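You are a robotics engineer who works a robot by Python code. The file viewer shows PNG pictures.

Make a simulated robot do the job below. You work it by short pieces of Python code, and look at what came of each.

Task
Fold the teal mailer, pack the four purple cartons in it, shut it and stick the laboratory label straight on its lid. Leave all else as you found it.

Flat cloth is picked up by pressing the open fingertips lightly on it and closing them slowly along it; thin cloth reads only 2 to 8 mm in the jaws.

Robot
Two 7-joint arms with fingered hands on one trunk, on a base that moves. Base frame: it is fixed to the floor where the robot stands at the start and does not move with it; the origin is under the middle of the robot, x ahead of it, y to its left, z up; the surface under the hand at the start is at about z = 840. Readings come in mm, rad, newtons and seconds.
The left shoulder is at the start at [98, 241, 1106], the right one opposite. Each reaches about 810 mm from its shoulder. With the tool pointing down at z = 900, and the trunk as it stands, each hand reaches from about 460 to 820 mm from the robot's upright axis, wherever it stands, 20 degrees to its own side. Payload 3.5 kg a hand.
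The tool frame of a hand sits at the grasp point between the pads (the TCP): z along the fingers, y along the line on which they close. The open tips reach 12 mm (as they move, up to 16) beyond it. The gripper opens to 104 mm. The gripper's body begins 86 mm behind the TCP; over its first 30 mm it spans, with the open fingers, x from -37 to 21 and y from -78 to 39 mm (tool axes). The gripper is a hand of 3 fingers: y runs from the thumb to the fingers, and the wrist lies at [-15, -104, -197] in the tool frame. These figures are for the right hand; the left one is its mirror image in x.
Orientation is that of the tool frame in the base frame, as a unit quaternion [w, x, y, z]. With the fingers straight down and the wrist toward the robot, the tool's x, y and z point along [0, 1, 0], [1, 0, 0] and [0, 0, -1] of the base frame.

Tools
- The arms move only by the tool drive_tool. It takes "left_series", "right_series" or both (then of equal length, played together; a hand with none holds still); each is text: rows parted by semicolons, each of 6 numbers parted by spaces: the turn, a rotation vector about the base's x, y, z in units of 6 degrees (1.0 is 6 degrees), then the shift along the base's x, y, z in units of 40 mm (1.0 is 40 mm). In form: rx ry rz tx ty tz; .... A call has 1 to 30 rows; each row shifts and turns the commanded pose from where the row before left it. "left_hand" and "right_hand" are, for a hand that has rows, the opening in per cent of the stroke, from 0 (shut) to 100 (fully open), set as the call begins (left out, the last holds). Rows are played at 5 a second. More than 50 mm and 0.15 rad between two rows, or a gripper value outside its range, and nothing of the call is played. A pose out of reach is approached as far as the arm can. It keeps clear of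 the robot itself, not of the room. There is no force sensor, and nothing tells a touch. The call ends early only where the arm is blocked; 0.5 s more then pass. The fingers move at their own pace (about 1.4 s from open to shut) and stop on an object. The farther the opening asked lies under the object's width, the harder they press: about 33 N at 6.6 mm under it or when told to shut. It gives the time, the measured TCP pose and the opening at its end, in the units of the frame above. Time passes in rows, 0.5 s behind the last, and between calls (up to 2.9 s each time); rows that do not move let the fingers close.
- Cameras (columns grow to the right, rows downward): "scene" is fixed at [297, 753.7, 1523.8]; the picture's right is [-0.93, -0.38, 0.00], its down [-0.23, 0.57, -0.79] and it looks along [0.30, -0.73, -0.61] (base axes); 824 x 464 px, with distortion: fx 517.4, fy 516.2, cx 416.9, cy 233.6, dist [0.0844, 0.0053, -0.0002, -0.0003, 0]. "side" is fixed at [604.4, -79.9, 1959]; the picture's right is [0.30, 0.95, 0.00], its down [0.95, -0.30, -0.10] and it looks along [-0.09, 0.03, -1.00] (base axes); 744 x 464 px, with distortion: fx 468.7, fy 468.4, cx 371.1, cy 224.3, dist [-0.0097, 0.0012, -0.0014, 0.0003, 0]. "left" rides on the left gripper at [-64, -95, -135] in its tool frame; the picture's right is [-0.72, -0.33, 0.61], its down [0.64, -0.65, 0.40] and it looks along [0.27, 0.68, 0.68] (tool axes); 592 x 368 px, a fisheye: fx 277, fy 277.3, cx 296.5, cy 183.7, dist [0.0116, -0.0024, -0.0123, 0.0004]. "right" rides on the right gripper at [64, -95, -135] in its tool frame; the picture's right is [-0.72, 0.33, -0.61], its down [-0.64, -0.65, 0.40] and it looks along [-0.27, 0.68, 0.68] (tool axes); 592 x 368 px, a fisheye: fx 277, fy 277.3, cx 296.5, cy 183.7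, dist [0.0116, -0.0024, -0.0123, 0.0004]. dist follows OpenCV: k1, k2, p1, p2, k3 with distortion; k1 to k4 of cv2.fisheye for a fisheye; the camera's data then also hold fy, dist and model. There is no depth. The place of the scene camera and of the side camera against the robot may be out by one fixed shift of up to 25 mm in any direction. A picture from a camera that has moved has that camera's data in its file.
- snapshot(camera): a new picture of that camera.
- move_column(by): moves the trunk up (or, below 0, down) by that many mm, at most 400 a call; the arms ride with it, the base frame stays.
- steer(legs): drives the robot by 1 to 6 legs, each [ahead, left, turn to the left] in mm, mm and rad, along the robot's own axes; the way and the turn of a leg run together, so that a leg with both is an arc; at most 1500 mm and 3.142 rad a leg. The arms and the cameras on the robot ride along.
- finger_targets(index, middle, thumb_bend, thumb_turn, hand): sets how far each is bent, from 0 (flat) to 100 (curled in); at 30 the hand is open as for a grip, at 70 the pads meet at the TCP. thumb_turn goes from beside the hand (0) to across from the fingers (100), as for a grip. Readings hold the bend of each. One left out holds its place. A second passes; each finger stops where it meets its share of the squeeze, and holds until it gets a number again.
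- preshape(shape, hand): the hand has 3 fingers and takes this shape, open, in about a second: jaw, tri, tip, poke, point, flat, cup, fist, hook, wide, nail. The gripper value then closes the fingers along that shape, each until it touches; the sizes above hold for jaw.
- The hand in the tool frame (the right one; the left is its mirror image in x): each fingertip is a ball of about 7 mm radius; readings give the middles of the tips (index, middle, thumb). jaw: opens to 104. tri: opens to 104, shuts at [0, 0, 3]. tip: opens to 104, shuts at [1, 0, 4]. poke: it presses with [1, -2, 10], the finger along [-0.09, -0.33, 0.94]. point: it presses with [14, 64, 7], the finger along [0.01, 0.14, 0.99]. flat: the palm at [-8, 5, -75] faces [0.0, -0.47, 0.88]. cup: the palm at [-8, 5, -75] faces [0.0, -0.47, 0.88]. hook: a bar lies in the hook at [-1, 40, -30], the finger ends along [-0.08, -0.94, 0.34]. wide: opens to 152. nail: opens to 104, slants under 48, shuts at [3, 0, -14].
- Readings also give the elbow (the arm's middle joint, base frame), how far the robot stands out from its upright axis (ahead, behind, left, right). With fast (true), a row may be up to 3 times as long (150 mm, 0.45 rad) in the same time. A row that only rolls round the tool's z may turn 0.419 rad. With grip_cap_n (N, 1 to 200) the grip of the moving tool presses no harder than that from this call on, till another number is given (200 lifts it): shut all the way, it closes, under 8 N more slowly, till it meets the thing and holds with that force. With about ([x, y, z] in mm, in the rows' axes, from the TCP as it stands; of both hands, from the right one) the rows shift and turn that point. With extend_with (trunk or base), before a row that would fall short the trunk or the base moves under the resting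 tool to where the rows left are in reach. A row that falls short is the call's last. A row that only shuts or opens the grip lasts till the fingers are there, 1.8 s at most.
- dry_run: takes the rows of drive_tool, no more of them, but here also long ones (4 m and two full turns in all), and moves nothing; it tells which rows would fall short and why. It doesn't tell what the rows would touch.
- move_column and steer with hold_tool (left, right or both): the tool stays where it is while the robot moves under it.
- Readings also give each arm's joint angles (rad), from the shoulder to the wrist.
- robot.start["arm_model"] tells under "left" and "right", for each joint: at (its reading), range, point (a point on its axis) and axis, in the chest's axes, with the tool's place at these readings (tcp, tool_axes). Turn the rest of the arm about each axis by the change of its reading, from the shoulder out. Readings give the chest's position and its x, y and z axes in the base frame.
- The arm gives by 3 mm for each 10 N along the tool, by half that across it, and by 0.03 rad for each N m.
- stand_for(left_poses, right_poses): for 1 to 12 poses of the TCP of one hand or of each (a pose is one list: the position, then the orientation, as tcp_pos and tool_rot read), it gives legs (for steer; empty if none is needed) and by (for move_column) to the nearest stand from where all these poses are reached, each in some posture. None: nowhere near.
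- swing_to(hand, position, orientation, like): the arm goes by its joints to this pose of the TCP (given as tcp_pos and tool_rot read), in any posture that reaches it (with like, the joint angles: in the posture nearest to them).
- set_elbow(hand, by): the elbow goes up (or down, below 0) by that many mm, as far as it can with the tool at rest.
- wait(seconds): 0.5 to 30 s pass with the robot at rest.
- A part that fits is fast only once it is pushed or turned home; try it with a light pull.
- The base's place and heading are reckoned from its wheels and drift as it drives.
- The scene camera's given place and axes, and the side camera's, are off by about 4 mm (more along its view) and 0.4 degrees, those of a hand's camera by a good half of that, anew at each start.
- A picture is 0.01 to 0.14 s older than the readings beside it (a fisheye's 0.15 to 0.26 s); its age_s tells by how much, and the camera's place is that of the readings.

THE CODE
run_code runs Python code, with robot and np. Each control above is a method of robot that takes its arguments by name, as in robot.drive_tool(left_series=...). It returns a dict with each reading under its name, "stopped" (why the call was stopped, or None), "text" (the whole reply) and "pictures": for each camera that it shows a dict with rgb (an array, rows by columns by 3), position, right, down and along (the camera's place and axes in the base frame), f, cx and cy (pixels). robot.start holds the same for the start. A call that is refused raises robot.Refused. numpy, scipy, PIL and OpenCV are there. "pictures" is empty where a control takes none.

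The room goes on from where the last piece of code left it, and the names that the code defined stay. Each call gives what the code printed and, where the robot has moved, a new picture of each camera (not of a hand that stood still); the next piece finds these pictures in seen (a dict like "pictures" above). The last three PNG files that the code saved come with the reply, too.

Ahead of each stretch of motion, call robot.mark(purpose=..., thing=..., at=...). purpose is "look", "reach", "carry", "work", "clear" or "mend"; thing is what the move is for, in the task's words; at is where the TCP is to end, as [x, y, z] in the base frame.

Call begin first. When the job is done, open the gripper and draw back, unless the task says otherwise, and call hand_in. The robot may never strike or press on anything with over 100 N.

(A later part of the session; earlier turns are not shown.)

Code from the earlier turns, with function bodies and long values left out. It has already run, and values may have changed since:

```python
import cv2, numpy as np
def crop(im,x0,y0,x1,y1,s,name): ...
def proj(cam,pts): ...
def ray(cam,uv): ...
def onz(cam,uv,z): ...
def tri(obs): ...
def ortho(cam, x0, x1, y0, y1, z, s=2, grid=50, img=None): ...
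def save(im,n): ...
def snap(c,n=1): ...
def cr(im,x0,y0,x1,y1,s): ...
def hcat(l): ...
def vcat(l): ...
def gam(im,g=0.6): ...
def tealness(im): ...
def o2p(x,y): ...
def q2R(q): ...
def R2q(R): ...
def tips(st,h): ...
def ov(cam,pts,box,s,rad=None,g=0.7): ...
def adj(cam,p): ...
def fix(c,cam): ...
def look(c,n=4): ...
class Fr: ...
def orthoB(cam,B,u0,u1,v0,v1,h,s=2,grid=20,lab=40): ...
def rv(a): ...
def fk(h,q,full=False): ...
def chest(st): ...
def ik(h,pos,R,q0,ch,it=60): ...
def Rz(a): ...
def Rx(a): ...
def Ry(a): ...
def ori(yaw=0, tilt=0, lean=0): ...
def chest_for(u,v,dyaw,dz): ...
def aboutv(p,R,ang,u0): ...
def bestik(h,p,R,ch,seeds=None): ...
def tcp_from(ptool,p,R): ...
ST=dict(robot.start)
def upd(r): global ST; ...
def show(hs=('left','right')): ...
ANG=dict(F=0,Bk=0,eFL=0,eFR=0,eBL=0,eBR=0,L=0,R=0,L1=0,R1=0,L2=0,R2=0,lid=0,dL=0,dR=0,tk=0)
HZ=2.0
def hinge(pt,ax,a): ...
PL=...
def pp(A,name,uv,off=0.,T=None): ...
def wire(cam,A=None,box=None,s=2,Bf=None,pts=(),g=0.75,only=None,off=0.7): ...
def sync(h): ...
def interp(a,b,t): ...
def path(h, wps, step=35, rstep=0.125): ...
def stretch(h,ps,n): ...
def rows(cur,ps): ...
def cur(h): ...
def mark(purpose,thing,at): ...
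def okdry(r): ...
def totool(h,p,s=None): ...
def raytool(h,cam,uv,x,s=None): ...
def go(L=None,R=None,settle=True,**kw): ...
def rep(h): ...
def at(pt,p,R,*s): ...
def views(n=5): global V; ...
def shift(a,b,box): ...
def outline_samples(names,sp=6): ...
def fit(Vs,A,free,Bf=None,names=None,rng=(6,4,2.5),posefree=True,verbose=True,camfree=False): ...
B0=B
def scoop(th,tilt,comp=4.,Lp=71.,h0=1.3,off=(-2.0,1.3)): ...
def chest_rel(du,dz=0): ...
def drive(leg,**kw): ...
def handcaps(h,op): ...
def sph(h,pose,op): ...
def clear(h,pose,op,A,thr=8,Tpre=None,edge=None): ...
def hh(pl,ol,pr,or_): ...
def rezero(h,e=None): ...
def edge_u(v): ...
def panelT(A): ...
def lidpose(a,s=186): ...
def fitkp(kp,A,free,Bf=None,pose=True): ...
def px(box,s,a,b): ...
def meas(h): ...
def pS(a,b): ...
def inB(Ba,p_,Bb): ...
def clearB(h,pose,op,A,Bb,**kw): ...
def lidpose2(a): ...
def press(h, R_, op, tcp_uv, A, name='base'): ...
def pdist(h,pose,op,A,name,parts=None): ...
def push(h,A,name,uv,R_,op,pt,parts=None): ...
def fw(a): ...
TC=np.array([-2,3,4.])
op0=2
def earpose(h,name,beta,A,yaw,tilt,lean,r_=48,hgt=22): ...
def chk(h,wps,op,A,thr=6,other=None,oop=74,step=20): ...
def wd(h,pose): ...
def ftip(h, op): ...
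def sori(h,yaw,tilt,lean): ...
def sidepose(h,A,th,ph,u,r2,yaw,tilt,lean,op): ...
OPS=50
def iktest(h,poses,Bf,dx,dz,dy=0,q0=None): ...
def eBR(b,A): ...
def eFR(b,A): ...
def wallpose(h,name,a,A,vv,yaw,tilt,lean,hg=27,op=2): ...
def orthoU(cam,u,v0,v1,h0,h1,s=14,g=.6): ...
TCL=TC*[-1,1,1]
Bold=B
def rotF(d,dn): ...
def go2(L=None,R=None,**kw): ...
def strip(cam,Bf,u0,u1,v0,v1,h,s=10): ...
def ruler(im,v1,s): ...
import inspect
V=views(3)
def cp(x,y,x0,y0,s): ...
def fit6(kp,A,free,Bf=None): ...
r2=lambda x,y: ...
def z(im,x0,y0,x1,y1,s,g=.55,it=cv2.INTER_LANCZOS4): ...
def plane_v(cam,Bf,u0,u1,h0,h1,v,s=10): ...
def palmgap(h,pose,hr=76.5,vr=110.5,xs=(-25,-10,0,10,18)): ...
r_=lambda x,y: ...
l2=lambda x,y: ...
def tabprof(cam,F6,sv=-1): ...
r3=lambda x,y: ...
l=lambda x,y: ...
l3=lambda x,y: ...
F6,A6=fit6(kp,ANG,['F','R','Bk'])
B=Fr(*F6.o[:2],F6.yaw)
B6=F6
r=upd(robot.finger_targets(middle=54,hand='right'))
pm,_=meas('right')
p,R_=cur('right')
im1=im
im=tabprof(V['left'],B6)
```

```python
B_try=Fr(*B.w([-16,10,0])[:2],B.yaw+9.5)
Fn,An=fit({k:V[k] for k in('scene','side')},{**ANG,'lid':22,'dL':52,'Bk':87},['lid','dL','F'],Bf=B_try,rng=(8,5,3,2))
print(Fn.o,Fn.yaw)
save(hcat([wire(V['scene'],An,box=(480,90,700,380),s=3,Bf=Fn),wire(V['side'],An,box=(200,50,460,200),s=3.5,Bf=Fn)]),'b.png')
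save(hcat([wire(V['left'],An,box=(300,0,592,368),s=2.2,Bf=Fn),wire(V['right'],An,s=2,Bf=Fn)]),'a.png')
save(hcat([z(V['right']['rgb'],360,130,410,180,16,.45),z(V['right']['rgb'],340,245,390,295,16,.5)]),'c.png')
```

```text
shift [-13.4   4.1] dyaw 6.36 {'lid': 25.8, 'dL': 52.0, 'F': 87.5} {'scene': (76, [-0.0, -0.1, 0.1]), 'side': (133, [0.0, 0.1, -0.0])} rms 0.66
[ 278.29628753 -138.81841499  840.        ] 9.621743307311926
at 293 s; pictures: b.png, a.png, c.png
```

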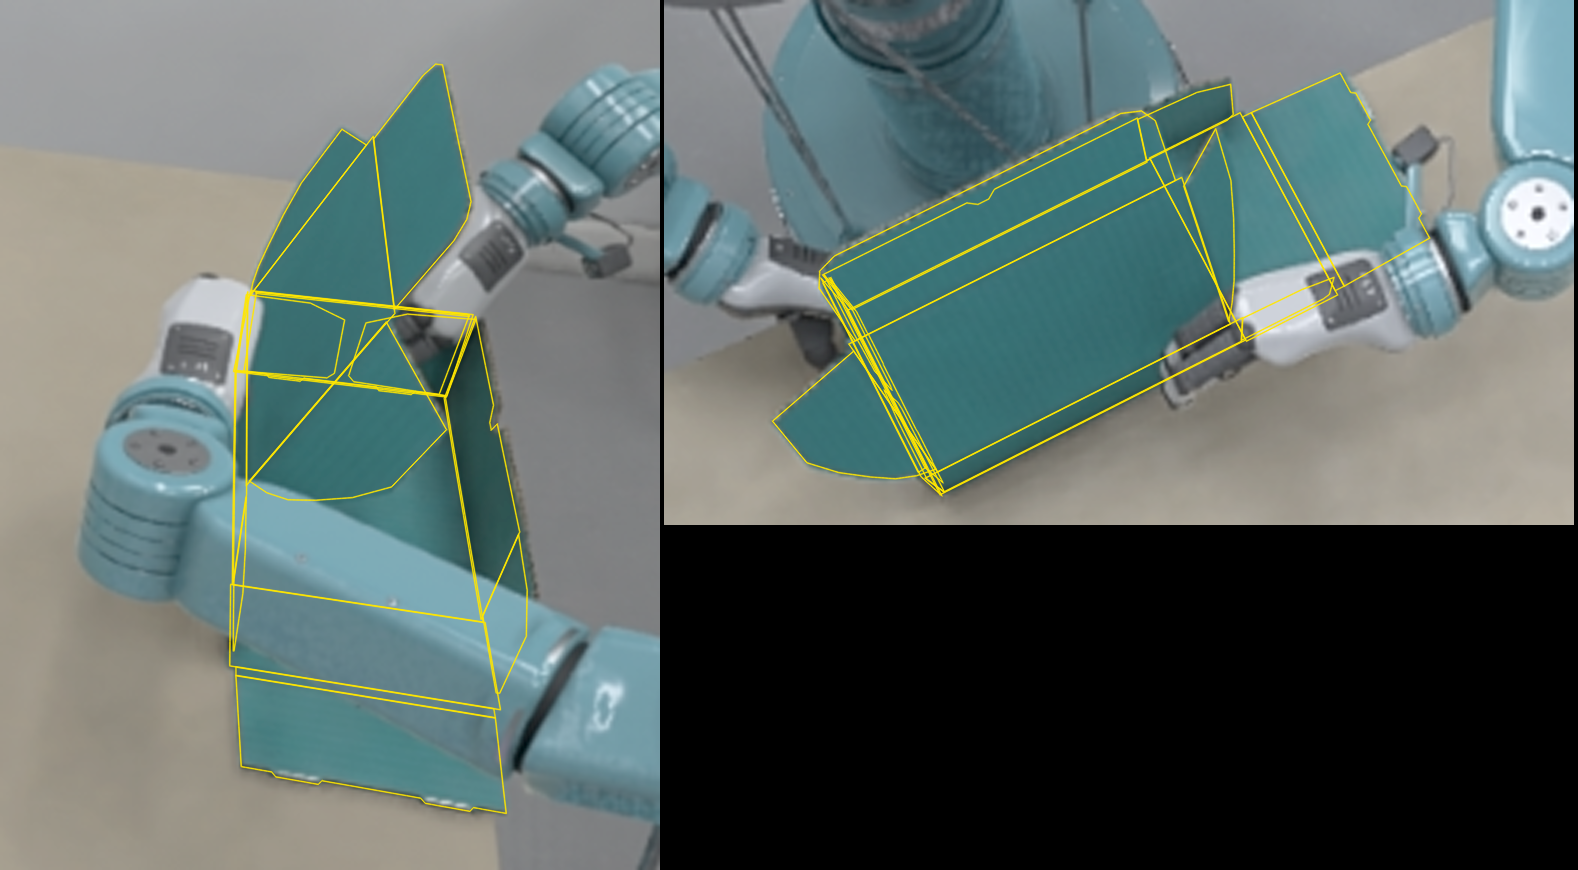

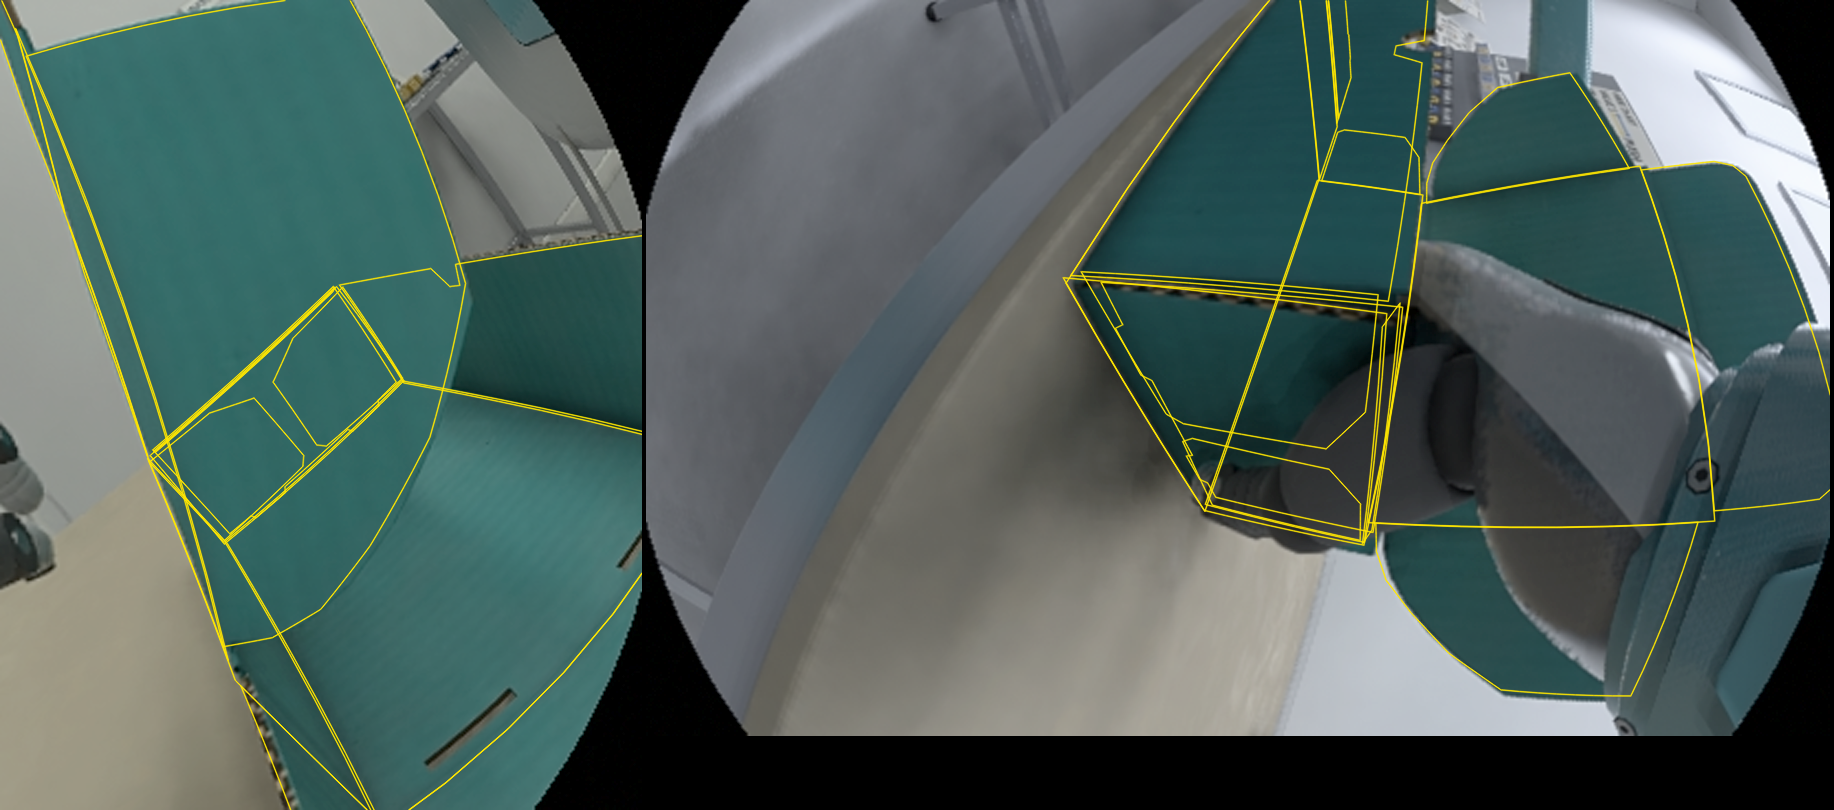

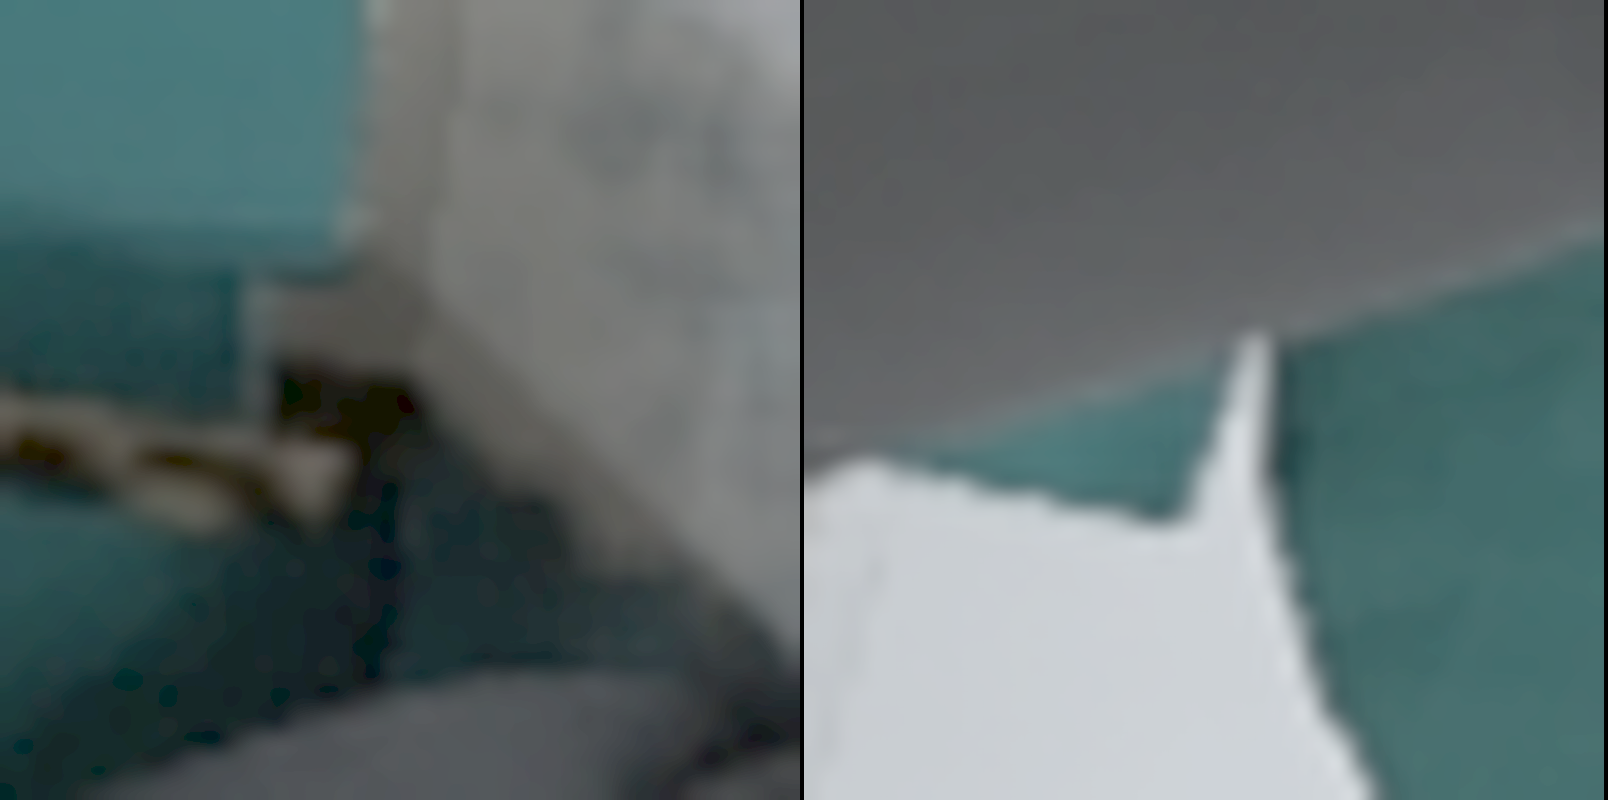

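```python
B=Fr(Fn.o[0]-0.5,Fn.o[1]-2,Fn.yaw);ANG.update(F=86,Bk=87,lid=25.8,dL=52,R=90,R1=88,R2=92)
show()
def tedge(Bf,v):
    a=Bf.l(B0.w([-325,0,0]));d=Bf.R.T@B0.R[:,1];return round(a[0]+d[0]*(v-a[1])/d[1],1)
print('edge',[tedge(B,v) for v in(-117,0,117,230)],'Bold',Bold.o,Bold.yaw,[tedge(Bold,v) for v in(-230,-117,0,117,230)])
print(ST['robot x, y, heading'],chest(ST)[0]);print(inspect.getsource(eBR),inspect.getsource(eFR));print('op0',op0,'OPS',OPS,TC,TCL)
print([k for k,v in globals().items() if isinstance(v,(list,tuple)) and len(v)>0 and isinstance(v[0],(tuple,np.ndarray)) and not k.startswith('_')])
save(z(V['scene']['rgb'],600,180,670,260,11,.5),'a.png')
```

```text
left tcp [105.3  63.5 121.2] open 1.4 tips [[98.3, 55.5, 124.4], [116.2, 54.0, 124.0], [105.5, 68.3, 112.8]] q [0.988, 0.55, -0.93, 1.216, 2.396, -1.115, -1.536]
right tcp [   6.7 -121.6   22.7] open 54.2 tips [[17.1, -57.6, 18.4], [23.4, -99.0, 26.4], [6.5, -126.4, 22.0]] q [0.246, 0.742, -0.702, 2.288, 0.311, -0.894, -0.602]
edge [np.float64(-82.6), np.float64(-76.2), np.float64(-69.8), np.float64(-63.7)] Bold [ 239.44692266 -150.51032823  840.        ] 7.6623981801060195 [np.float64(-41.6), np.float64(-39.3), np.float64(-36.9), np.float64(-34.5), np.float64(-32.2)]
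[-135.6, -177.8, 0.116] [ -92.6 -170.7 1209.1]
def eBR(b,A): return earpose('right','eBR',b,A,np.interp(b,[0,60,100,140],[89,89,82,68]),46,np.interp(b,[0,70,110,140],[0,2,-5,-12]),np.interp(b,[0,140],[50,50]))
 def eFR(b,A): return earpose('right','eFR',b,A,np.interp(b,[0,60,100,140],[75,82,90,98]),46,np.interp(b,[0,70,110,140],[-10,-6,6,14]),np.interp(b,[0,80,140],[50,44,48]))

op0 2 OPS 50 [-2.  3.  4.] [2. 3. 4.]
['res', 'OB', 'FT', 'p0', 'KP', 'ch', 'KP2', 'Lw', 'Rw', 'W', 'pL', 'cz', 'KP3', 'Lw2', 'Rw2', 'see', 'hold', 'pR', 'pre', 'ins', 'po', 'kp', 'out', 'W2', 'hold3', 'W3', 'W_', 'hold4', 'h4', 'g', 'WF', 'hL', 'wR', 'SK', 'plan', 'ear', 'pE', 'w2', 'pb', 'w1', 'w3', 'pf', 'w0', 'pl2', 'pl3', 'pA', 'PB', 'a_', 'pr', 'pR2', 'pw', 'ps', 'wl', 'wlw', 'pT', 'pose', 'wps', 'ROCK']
at 293 s; pictures: a.png
```

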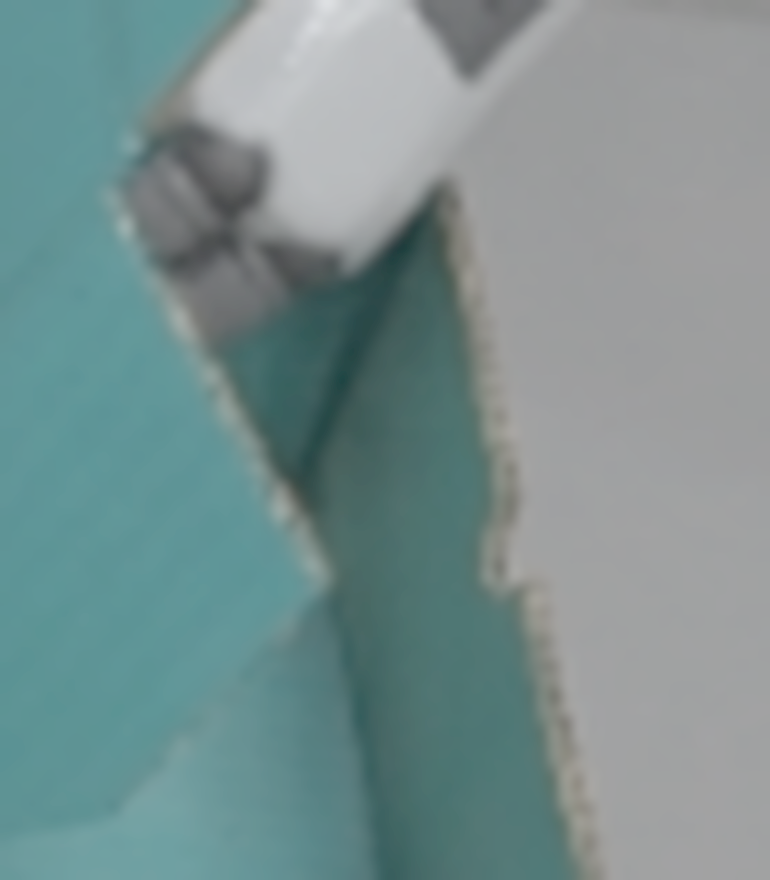

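```python
Bc=B;Bfin=Fr(*B.w([-20,0,0])[:2],B.yaw+1);print([tedge(Bfin,v) for v in(-117,0,117,230)])
B=Bfin;EDGE=-45
def flappose(h,name,A,uv,yaw,tilt,lean,op=2):
    # hand touches the INNER (top) face of a panel with its tips
    R_=ori(yaw,tilt,lean);T=panelT(A)[name];n=T[:3,2];tc=TC*[1 if h=='right' else -1,1,1]
    pose=at(tc,pp(A,name,uv,9),R_)
    P_,r_,nm=sph(h,pose,op);q=(np.linalg.inv(T)@np.c_[P_,np.ones(len(P_))].T).T;c=np.array(PL[name],np.float32)
    d2=np.array([max(0,-cv2.pointPolygonTest(c,(float(a),float(b)),True)) for a,b in q[:,:2]])
    zz=q[:,2]-HZ+.7;need=np.where(d2<r_+1,np.sqrt(np.maximum((r_+1)**2-d2**2,0))-zz,-1e3);k=need.argmax()
    return (pose[0]+n*need[k],R_),(nm[k],q[k,:2].round().tolist(),round(float(need[k]),1))
states=[(26,52),(15,30),(3,8),(-12,-18)]
for lid,dl in states:
    A={**ANG,'lid':lid,'dL':dl};print(lid,dl,pp(A,'dL',(195,148)).round(),panelT(A)['dL'][:3,2].round(2))
    res=[]
    for yaw in(-110,-90,-70,-50,-30):
      for tilt in(0,15,30,45):
        for lean in(0,15,30,45,60):
            pose,c=flappose('left','dL',A,(195,148),yaw,tilt,lean)
            cl={k:v for k,v in clear('left',pose,2,A,8).items() if k!='dL'};w=wd('left',pose)
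            if c[2]<8 and not cl and 270<w<560: res.append((yaw,tilt,lean,c,w))
    print(len(res));
    for r in res[:40]: print('  ',r)
B=Bc
```

```text
[np.float64(-64.7), np.float64(-56.3), np.float64(-47.8), np.float64(-39.7)]
26 52 [ 25. 132. 107.] [-0.57 -0.79 -0.24]
1
   (-30, 15, 60, ('m', [201.0, 141.0], 3.9), 288)
15 30 [ 45. 142. 119.] [-0.85 -0.5  -0.18]
13
   (-110, 0, 45, ('t', [199.0, 162.0], 7.4), 274)
   (-90, 15, 30, ('t', [203.0, 168.0], 5.3), 291)
   (-90, 30, 15, ('t', [206.0, 177.0], 7.6), 353)
   (-90, 30, 30, ('t', [194.0, 163.0], 5.9), 331)
   (-90, 30, 45, ('t', [193.0, 163.0], 6.3), 314)
   (-90, 30, 60, ('t', [190.0, 157.0], 7.3), 308)
   (-90, 45, 30, ('t', [190.0, 162.0], 6.4), 380)
   (-90, 45, 45, ('t', [190.0, 161.0], 7.9), 369)
   (-70, 30, 15, ('m', [268.0, 141.0], 6.8), 293)
   (-70, 30, 30, ('m', [200.0, 142.0], 4.9), 273)
   (-70, 45, 30, ('m', [201.0, 143.0], 4.7), 317)
   (-70, 45, 45, ('t', [188.0, 157.0], 4.1), 310)
   (-70, 45, 60, ('t', [189.0, 157.0], 5.9), 306)
3 8 [ 70. 148. 124.] [-0.99 -0.14  0.  ]
40
   (-110, 0, 15, ('t', [196.0, 160.0], 3.5), 373)
   (-110, 0, 30, ('t', [195.0, 160.0], 3.3), 329)
   (-110, 0, 45, ('t', [195.0, 160.0], 3.3), 297)
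   (-110, 0, 60, ('t', [194.0, 160.0], 3.5), 283)
   (-110, 15, 15, ('t', [208.0, 172.0], 5.0), 402)
   (-110, 15, 30, ('t', [193.0, 159.0], 4.7), 368)
   (-110, 15, 45, ('t', [192.0, 159.0], 5.3), 344)
   (-110, 15, 60, ('t', [192.0, 158.0], 5.9), 333)
   (-110, 30, 15, ('t', [194.0, 163.0], 5.3), 438)
   (-110, 30, 30, ('t', [190.0, 158.0], 5.7), 415)
   (-110, 30, 45, ('t', [190.0, 157.0], 6.8), 398)
   (-110, 30, 60, ('t', [191.0, 156.0], 7.8), 389)
   (-110, 45, 15, ('t', [190.0, 162.0], 5.5), 478)
   (-110, 45, 30, ('t', [190.0, 162.0], 7.0), 464)
   (-90, 0, 15, ('m', [198.0, 142.0], 6.1), 332)
   (-90, 0, 30, ('m', [200.0, 142.0], 5.2), 287)
   (-90, 15, 15, ('m', [199.0, 142.0], 5.8), 347)
   (-90, 15, 30, ('m', [201.0, 142.0], 4.5), 312)
   (-90, 15, 45, ('m', [202.0, 142.0], 2.8), 288)
   (-90, 15, 60, ('t', [192.0, 160.0], 1.9), 278)
   (-90, 30, 15, ('m', [200.0, 142.0], 5.6), 375)
   (-90, 30, 30, ('m', [202.0, 143.0], 4.0), 352)
   (-90, 30, 45, ('t', [190.0, 159.0], 3.2), 335)
   (-90, 30, 60, ('t', [191.0, 159.0], 4.4), 327)
   (-90, 45, 15, ('m', [201.0, 143.0], 5.4), 413)
   (-90, 45, 30, ('m', [203.0, 144.0], 3.6), 401)
   (-90, 45, 45, ('t', [188.0, 157.0], 5.0), 389)
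   (-90, 45, 60, ('t', [190.0, 157.0], 6.6), 383)
   (-70, 30, 15, ('m', [200.0, 145.0], 7.0), 312)
   (-70, 30, 30, ('m', [202.0, 145.0], 5.5), 290)
   (-70, 30, 45, ('m', [203.0, 145.0], 3.5), 277)
   (-70, 30, 60, ('m', [204.0, 144.0], 1.2), 275)
   (-70, 45, 15, ('m', [201.0, 146.0], 6.6), 345)
   (-70, 45, 30, ('m', [203.0, 146.0], 4.8), 333)
   (-70, 45, 45, ('m', [204.0, 145.0], 2.6), 326)
   (-70, 45, 60, ('t', [190.0, 158.0], 3.1), 322)
   (-50, 45, 15, ('m', [222.0, 142.0], 6.9), 285)
   (-50, 45, 30, ('m', [203.0, 148.0], 5.2), 278)
   (-50, 45, 45, ('m', [204.0, 147.0], 3.3), 274)
   (-50, 45, 60, ('m', [205.0, 146.0], 1.2), 277)
-12 -18 [102. 146. 119.] [-0.92  0.31  0.25]
57
   (-110, 0, 15, ('m', [199.0, 142.0], 5.9), 403)
   (-110, 0, 30, ('m', [201.0, 142.0], 4.5), 361)
   (-110, 0, 45, ('m', [202.0, 142.0], 2.6), 330)
   (-110, 0, 60, ('m', [203.0, 142.0], 0.4), 316)
   (-110, 15, 0, ('m', [198.0, 142.0], 6.5), 472)
   (-110, 15, 15, ('m', [200.0, 142.0], 5.3), 434)
   (-110, 15, 30, ('m', [202.0, 142.0], 3.5), 402)
   (-110, 15, 45, ('m', [203.0, 142.0], 1.4), 379)
   (-110, 15, 60, ('t', [194.0, 160.0], 1.2), 368)
   (-110, 30, 0, ('m', [200.0, 143.0], 6.2), 497)
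   (-110, 30, 15, ('m', [201.0, 143.0], 4.7), 471)
   (-110, 30, 30, ('m', [203.0, 143.0], 2.7), 450)
   (-110, 30, 45, ('t', [192.0, 159.0], 3.1), 433)
   (-110, 30, 60, ('t', [193.0, 159.0], 4.1), 423)
   (-110, 45, 0, ('m', [201.0, 144.0], 6.0), 524)
   (-110, 45, 15, ('m', [202.0, 144.0], 4.2), 511)
   (-110, 45, 30, ('t', [189.0, 158.0], 3.8), 498)
   (-110, 45, 45, ('t', [190.0, 158.0], 5.5), 487)
   (-110, 45, 60, ('t', [192.0, 158.0], 6.7), 480)
   (-90, 0, 45, ('m', [203.0, 144.0], 4.1), 286)
   (-90, 0, 60, ('m', [204.0, 144.0], 2.0), 272)
   (-90, 15, 15, ('m', [201.0, 145.0], 6.5), 379)
   (-90, 15, 30, ('m', [202.0, 145.0], 4.9), 344)
   (-90, 15, 45, ('m', [204.0, 144.0], 2.9), 319)
   (-90, 15, 60, ('m', [204.0, 143.0], 0.6), 309)
   (-90, 30, 0, ('m', [219.0, 134.0], 7.9), 435)
   (-90, 30, 15, ('m', [202.0, 146.0], 5.8), 407)
   (-90, 30, 30, ('m', [203.0, 145.0], 3.8), 384)
   (-90, 30, 45, ('m', [204.0, 144.0], 1.6), 367)
   (-90, 30, 60, ('t', [192.0, 160.0], 0.1), 360)
   (-90, 45, 0, ('m', [201.0, 147.0], 6.7), 459)
   (-90, 45, 15, ('m', [203.0, 146.0], 5.0), 444)
   (-90, 45, 30, ('m', [204.0, 146.0], 2.9), 432)
   (-90, 45, 45, ('t', [190.0, 159.0], 2.0), 422)
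   (-90, 45, 60, ('t', [191.0, 159.0], 3.2), 415)
   (-70, 15, 30, ('m', [216.0, 130.0], 7.0), 294)
   (-70, 15, 45, ('m', [204.0, 147.0], 3.5), 275)
   (-70, 30, 15, ('m', [220.0, 136.0], 5.9), 344)
   (-70, 30, 30, ('m', [204.0, 148.0], 4.1), 322)
   (-70, 30, 45, ('m', [205.0, 146.0], 2.3), 307)
at 293 s; pictures: none, as the robot has not moved
```

```python
RL=ori(-80,40,50);EDGE=-200
p,R_=cur('right');pl,Rl=cur('left')
PR=(np.array([-3,-113.5,34.]),ori(90,-14,-13))
wR=[(p+[0,1,4],R_),(np.array([4,-117,33.]),ori(86,-3,-32)),PR]
wL=[(np.array([112,150,128.]),ori(-88,46,0)),(np.array([85,215,135.]),ori(-88,44,15)),(np.array([10,222,135.]),ori(-86,42,35)),(np.array([-42,195,125.]),ori(-86,40,48))]
chk('left',wL,2,ANG,10);chk('right',wR,31,ANG,3)
print([wd('left',w) for w in wL],[wd('right',w) for w in wR])
go(L=wL,R=wR,dry=True)
```

```text
chk 16 {}
chk 8 {'R2': (('m', 2.3, 'out'), [7.0, -119.0, 28.0])}
[498, 468, 375, 314] [292, 308, 350]
dry 11 rows: every row is in reach
left fingertips at the last pose, as now bent (base frame): [[202.0, 35.0, 962.0], [213.0, 37.0, 975.0], [210.0, 51.0, 960.0]]
right fingertips at the last pose, as now bent (base frame): [[280.0, -192.0, 858.0], [302.0, -228.0, 866.0], [293.0, -257.0, 875.0]]
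at 293 s; pictures: scene, side
```

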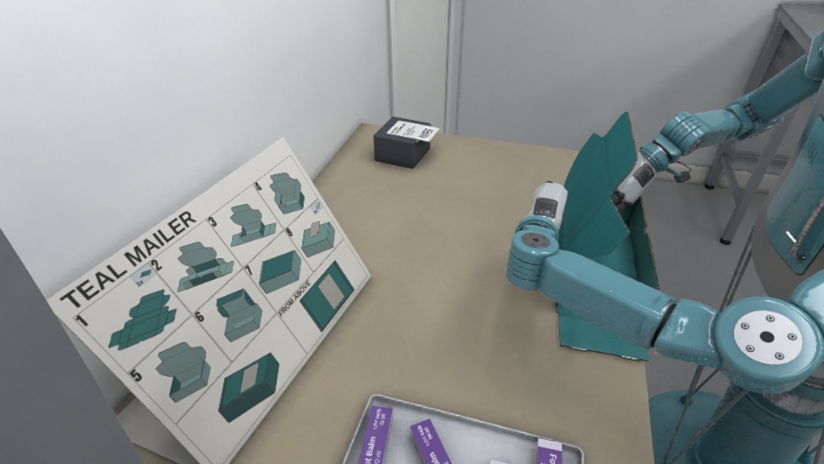

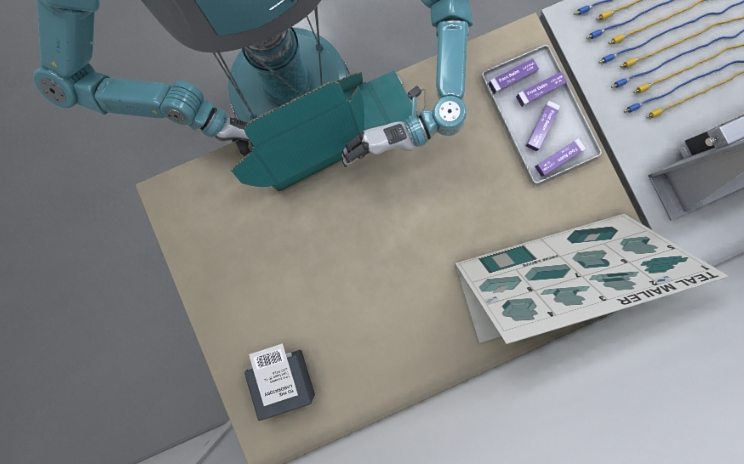

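```python
mark('reach','teal mailer: right wall to hold, left dust flap to push back',PR[0])
go(L=wL,R=wR,rh=40)
views(8)
save(hcat([z(V['left']['rgb'],200,0,592,368,2.4,.6),z(V['right']['rgb'],180,30,480,330,3,.6)]),'a.png')
```

```text
left err [2.7 0.  0.1] [ 0.2  0.1 -0. ] fkerr [ 2.1  0.6 -0.8] ft [[-6.4, 8.2, 3.9], [11.6, 8.0, 4.3], [-0.2, -9.4, 2.4]]
left tcp [-39.3 195.  125.1] open 1.4 tips [[-44.6, 185.9, 121.8], [-32.3, 186.6, 134.9], [-33.9, 201.1, 119.7]] q [-0.239, 1.14, -0.066, 2.196, 2.431, -0.681, -2.4]
right err [-2.2  1.  -1. ] [0.2 0.5 0.1] fkerr [-1.3 -0.9 -1.7] ft [[6.5, 28.0, 2.1], [-10.5, 28.0, 3.9], [0.6, -29.4, 3.7]]
right tcp [  -5.2 -112.5   33. ] open 42.4 tips [[-9.6, -85.8, 23.1], [7.3, -86.2, 25.1], [-6.5, -141.9, 36.2]] q [0.747, 0.618, -0.836, 2.049, 0.979, -1.47, -0.639]
at 296 s; pictures: scene, right, left, side, a.png
```

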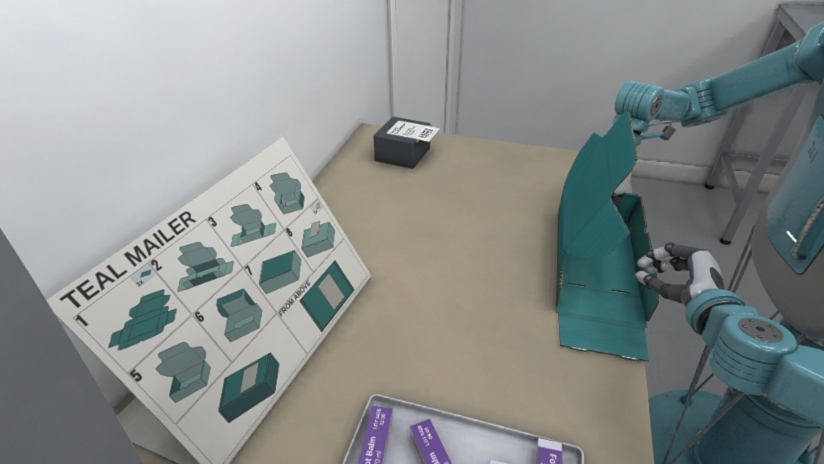

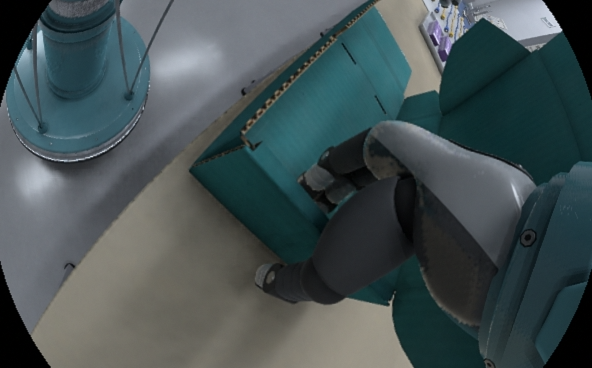

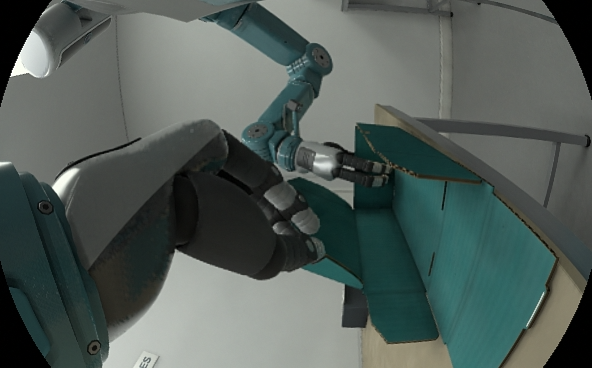

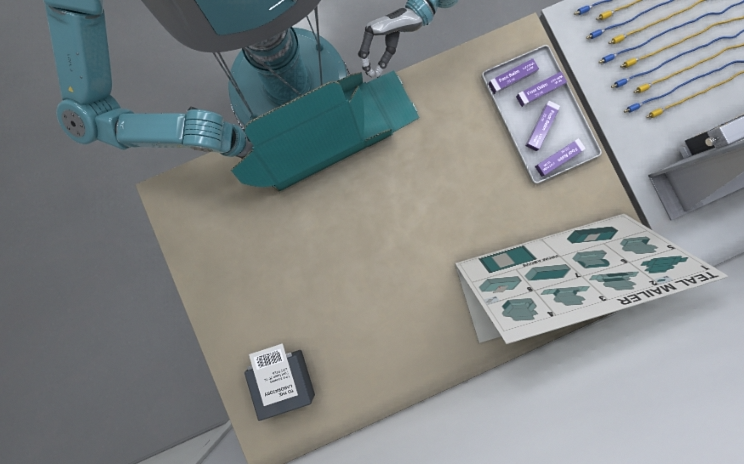

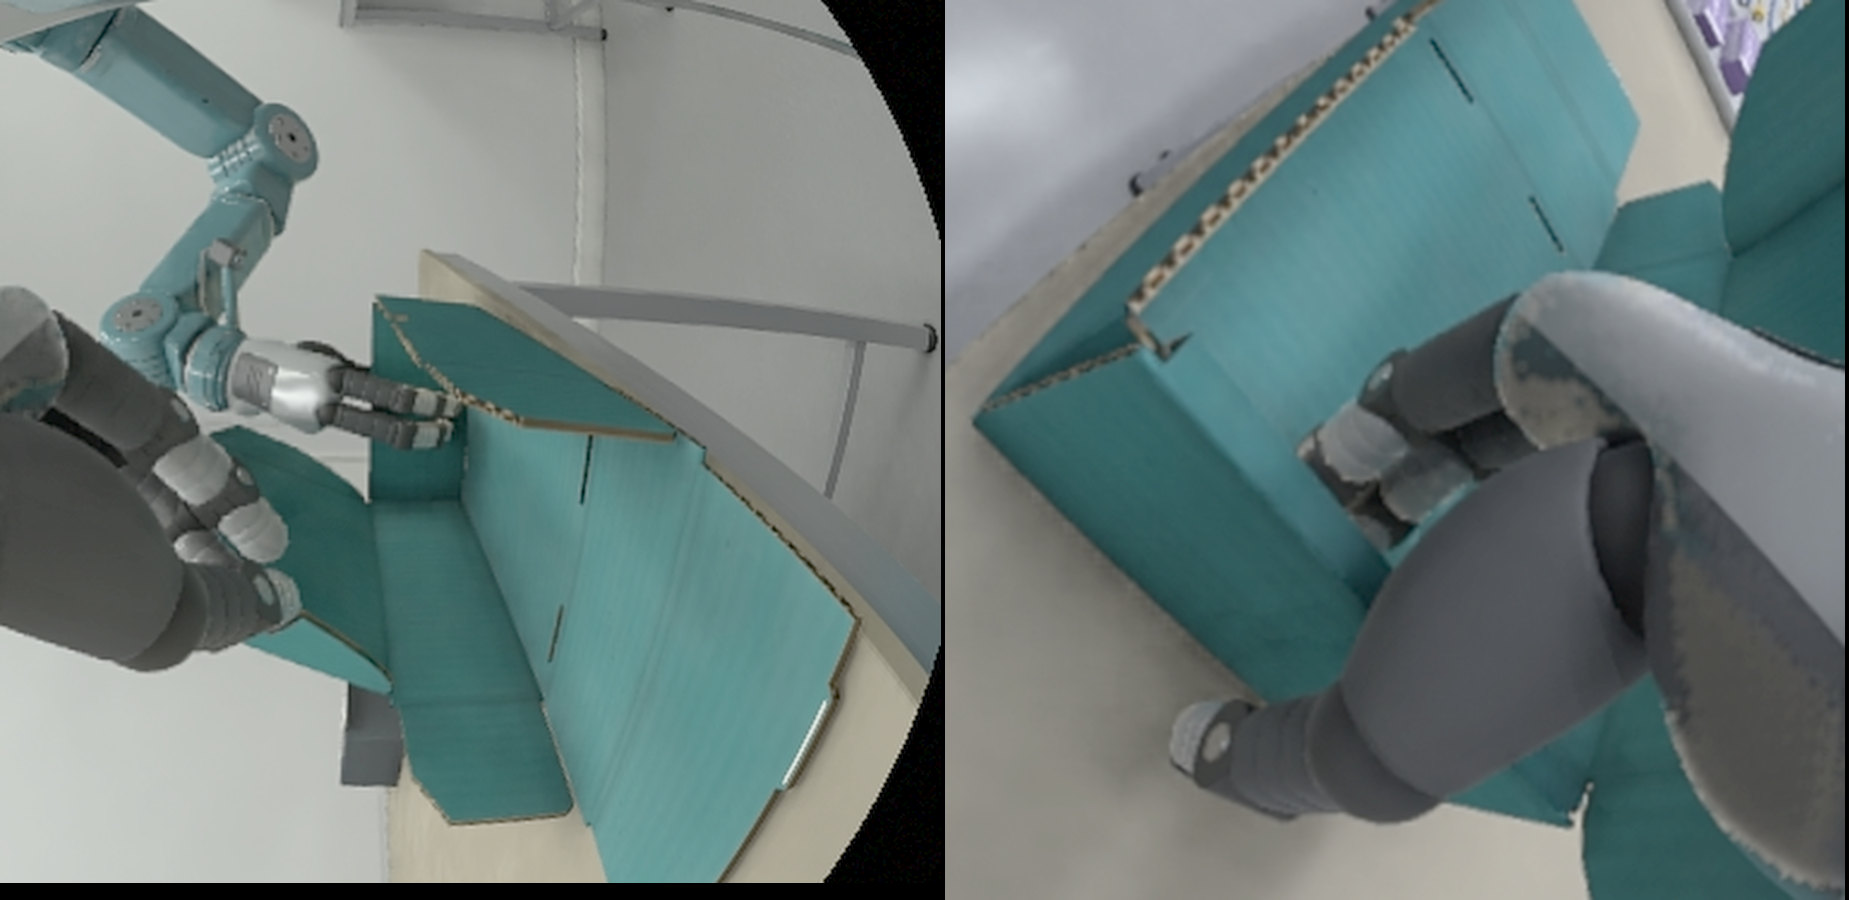

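```python
save(hcat([z(V['left']['rgb'],375,160,415,215,14,.5),z(V['left']['rgb'],515,275,565,340,12,.8),z(V['right']['rgb'],235,120,275,160,14,.7)]),'c.png')
p,R_=cur('right');p=p+[1,-1,0]
mark('carry','teal mailer',B.l(Bfin.w(p)))
go(R=[(p,R_),(p,R_),(p,R_),(p,R_)],rh=0,hold=1,grip_cap_n=26)
pw=B.l(Bfin.w(p));Rw_=B.R.T@Bfin.R@R_
go(R=[(pw,Rw_,8),(pw+[0,0,-7],Rw_,4)],hold=1)
B=Bfin;views(8)
Fn,An=fit({k:V[k] for k in('scene','side')},ANG,['lid','dL','F'],rng=(6,3,2))
save(hcat([wire(V['left'],An,box=(200,0,592,368),s=2.2),wire(V['right'],An,s=1.7)]),'a.png')
```

```text
right err [-2.6  0.6  0.7] [0.2 0.5 0.1] fkerr [-1.7 -0.4 -1. ] ft [[6.7, 9.0, 5.3], [-11.1, 9.4, 4.0], [-0.1, -14.5, 5.1]]
right tcp [  -4.6 -113.9   34.7] open 2.3 tips [[-9.6, -106.4, 26.1], [7.6, -105.7, 31.1], [-4.2, -129.2, 33.3]] q [0.747, 0.62, -0.834, 2.049, 0.981, -1.468, -0.641]
right err [-1.6  0.8  6. ] [ 0.3  0.1 -0.2] fkerr [-1.1  0.5  4.5] ft [[6.4, 7.9, 3.9], [-9.3, 7.1, 3.3], [-0.7, -10.7, 3.5]]
right tcp [ -21.6 -113.7   33. ] open 3.3 tips [[-26.7, -107.0, 26.1], [-11.5, -107.4, 30.3], [-20.6, -124.9, 32.3]] q [0.71, 0.649, -0.838, 2.119, 0.963, -1.459, -0.621]
shift [ 9.7 -1.7] dyaw -4.07 {'lid': 25.0, 'dL': 52.0, 'F': 87.2} {'scene': (198, [-0.0, -0.2, 0.1]), 'side': (188, [0.0, 0.2, 0.0])} rms 0.87
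at 299 s; pictures: scene, right, side, c.png, a.png
```

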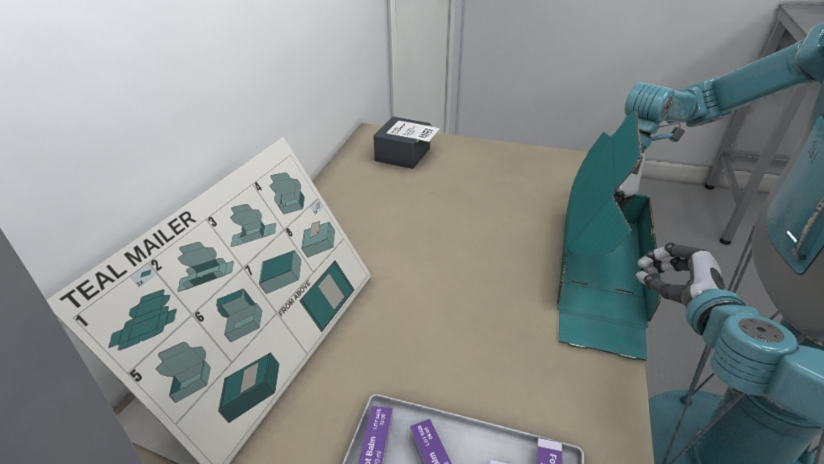

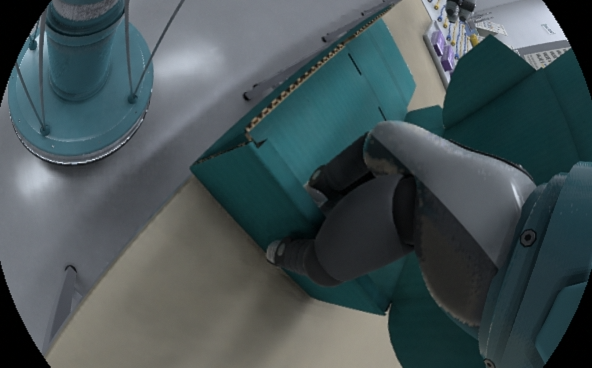

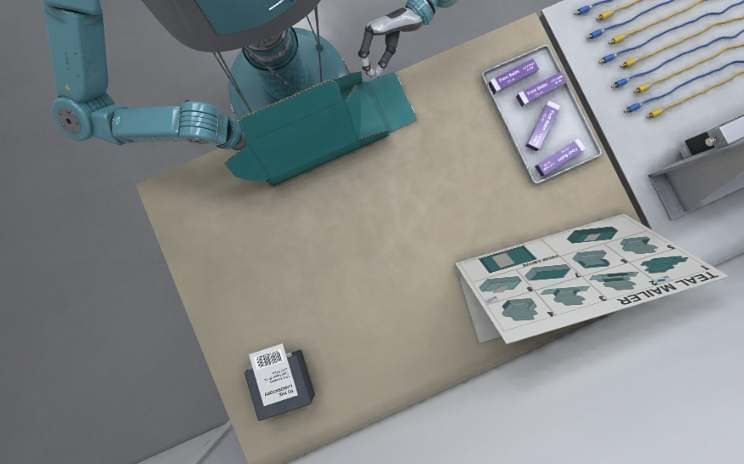

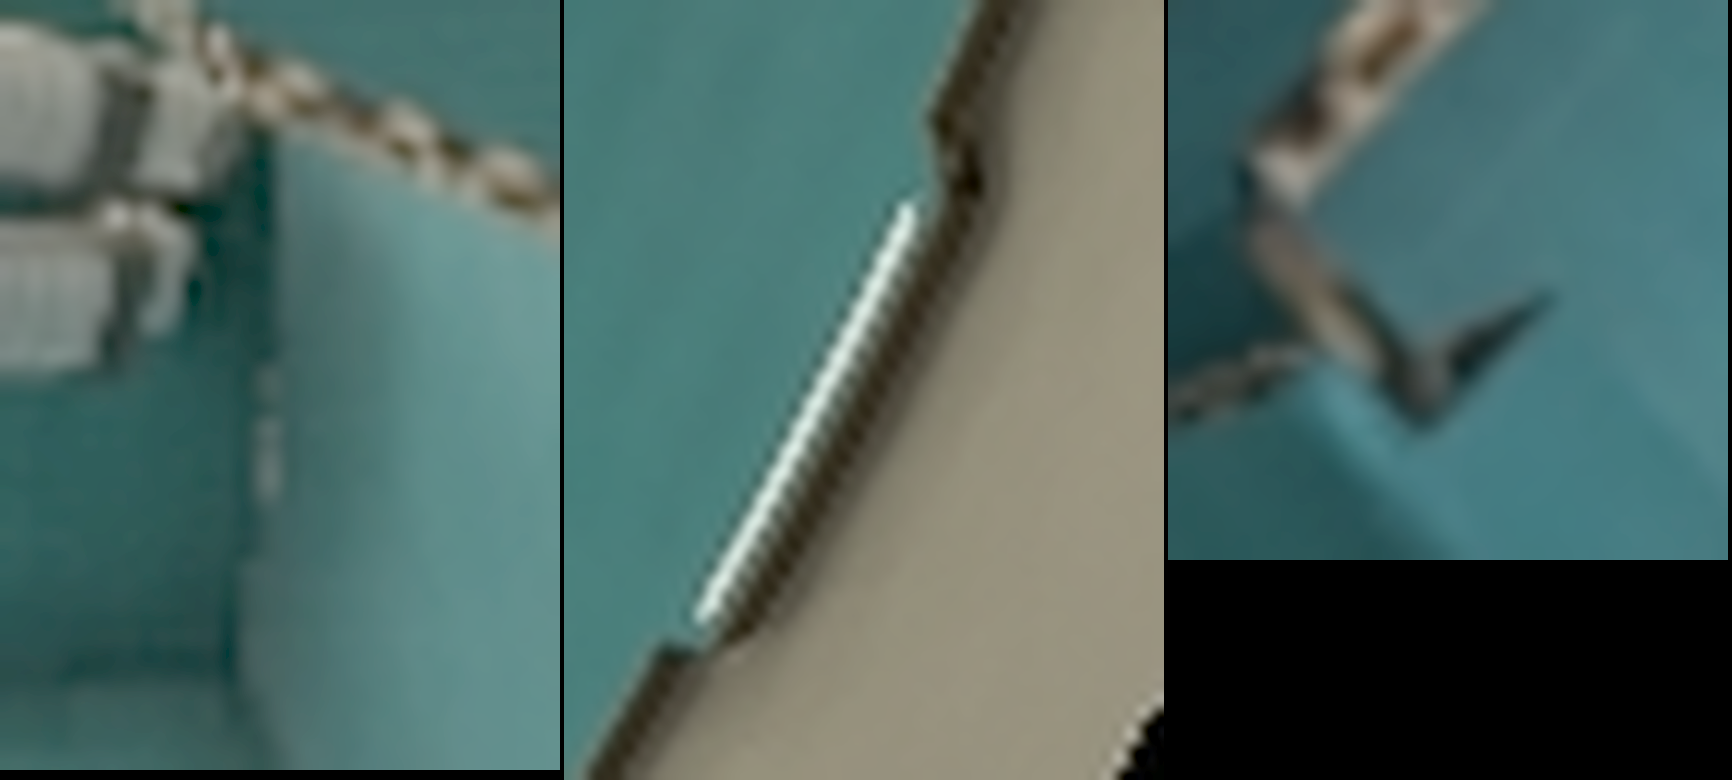

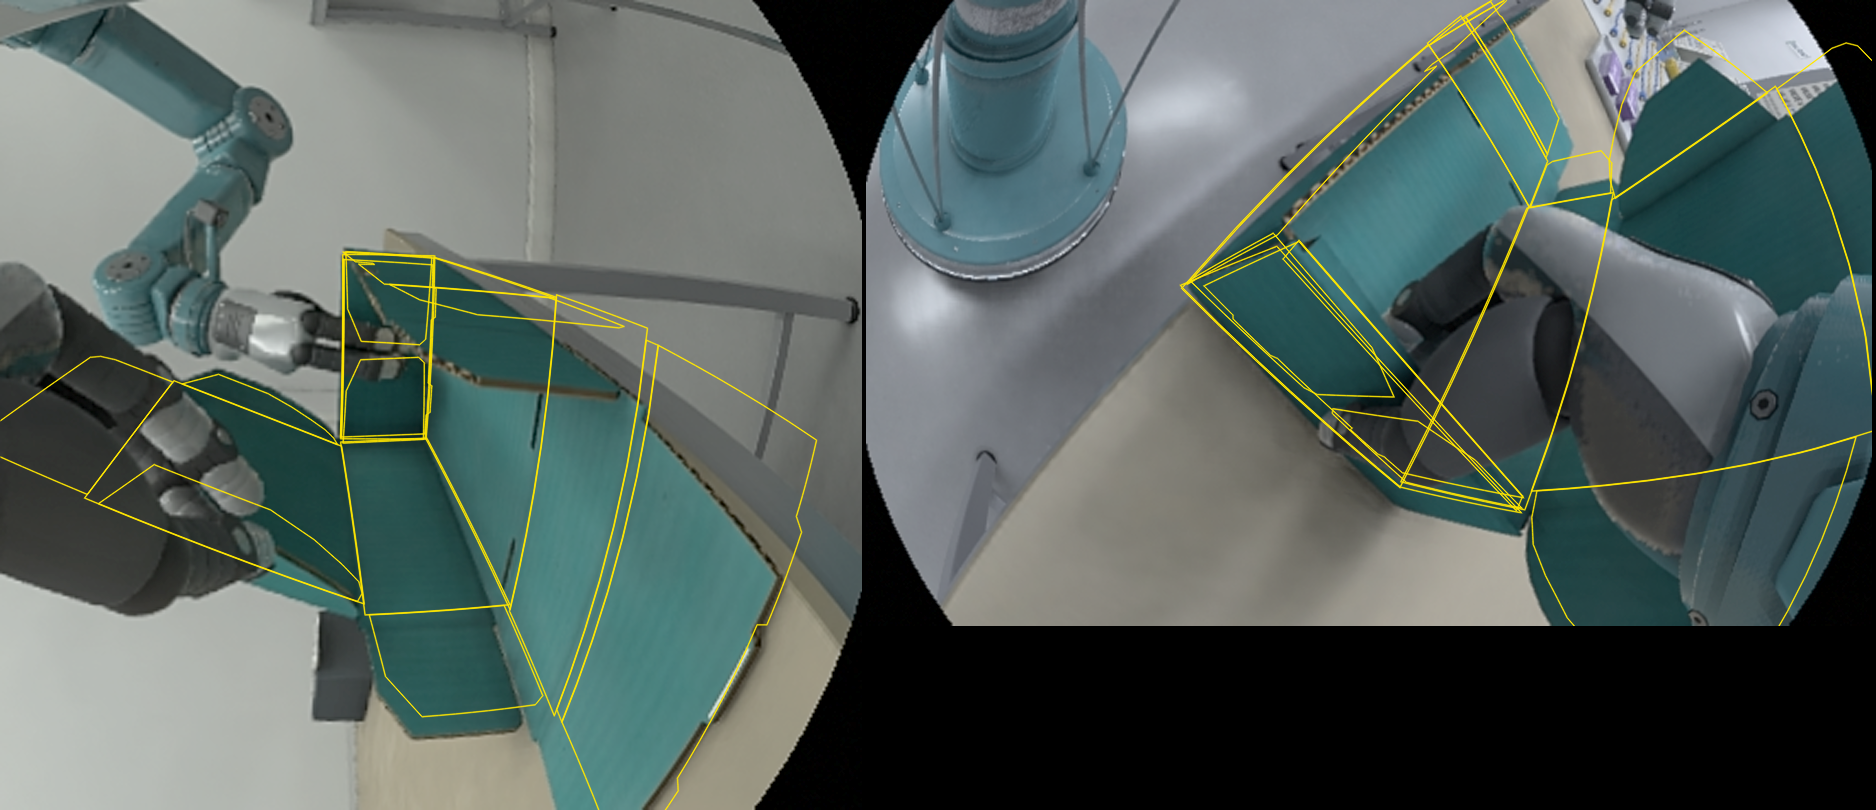

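```python
p,R_=cur('right');Q=Rz(8)
go(R=[(p+[0,0,6.5],R_,7),(p+[0,0,6.5],Rz(3)@R_),(p+[0,0,6.5],Rz(6)@R_),(p+[0,0,6.5],Q@R_),(p+[0,0,6.5],Q@R_)],hold=0,grip_cap_n=200)
views(8)
Fn,An=fit({k:V[k] for k in('scene','side')},ANG,['lid','dL','F'],rng=(8,5,3,2))
print([tedge(Fn,v) for v in(-117,0,117,230)],Fn.yaw)
```

```text
right err [-2.4  0.4  0.3] [ 0.2  0.4 -0.2] fkerr [-1.3  0.4 -0.2] ft [[6.4, 7.9, 3.9], [-12.0, 6.7, 3.0], [1.3, -11.1, 3.2]]
right tcp [  -4.4 -114.1   33.8] open 1.6 tips [[-10.2, -108.1, 26.9], [7.4, -106.6, 32.0], [-4.0, -125.7, 33.1]] q [0.74, 0.658, -0.846, 2.089, 1.058, -1.457, -0.766]
shift [ 2.4 -1.7] dyaw -0.63 {'lid': 24.3, 'dL': 52.0, 'F': 87.5} {'scene': (201, [-0.0, -0.1, 0.1]), 'side': (189, [0.0, 0.1, -0.0])} rms 0.72
[np.float64(-65.9), np.float64(-58.7), np.float64(-51.6), np.float64(-44.7)] 9.99641312850579
at 300 s; pictures: scene, right, side
```

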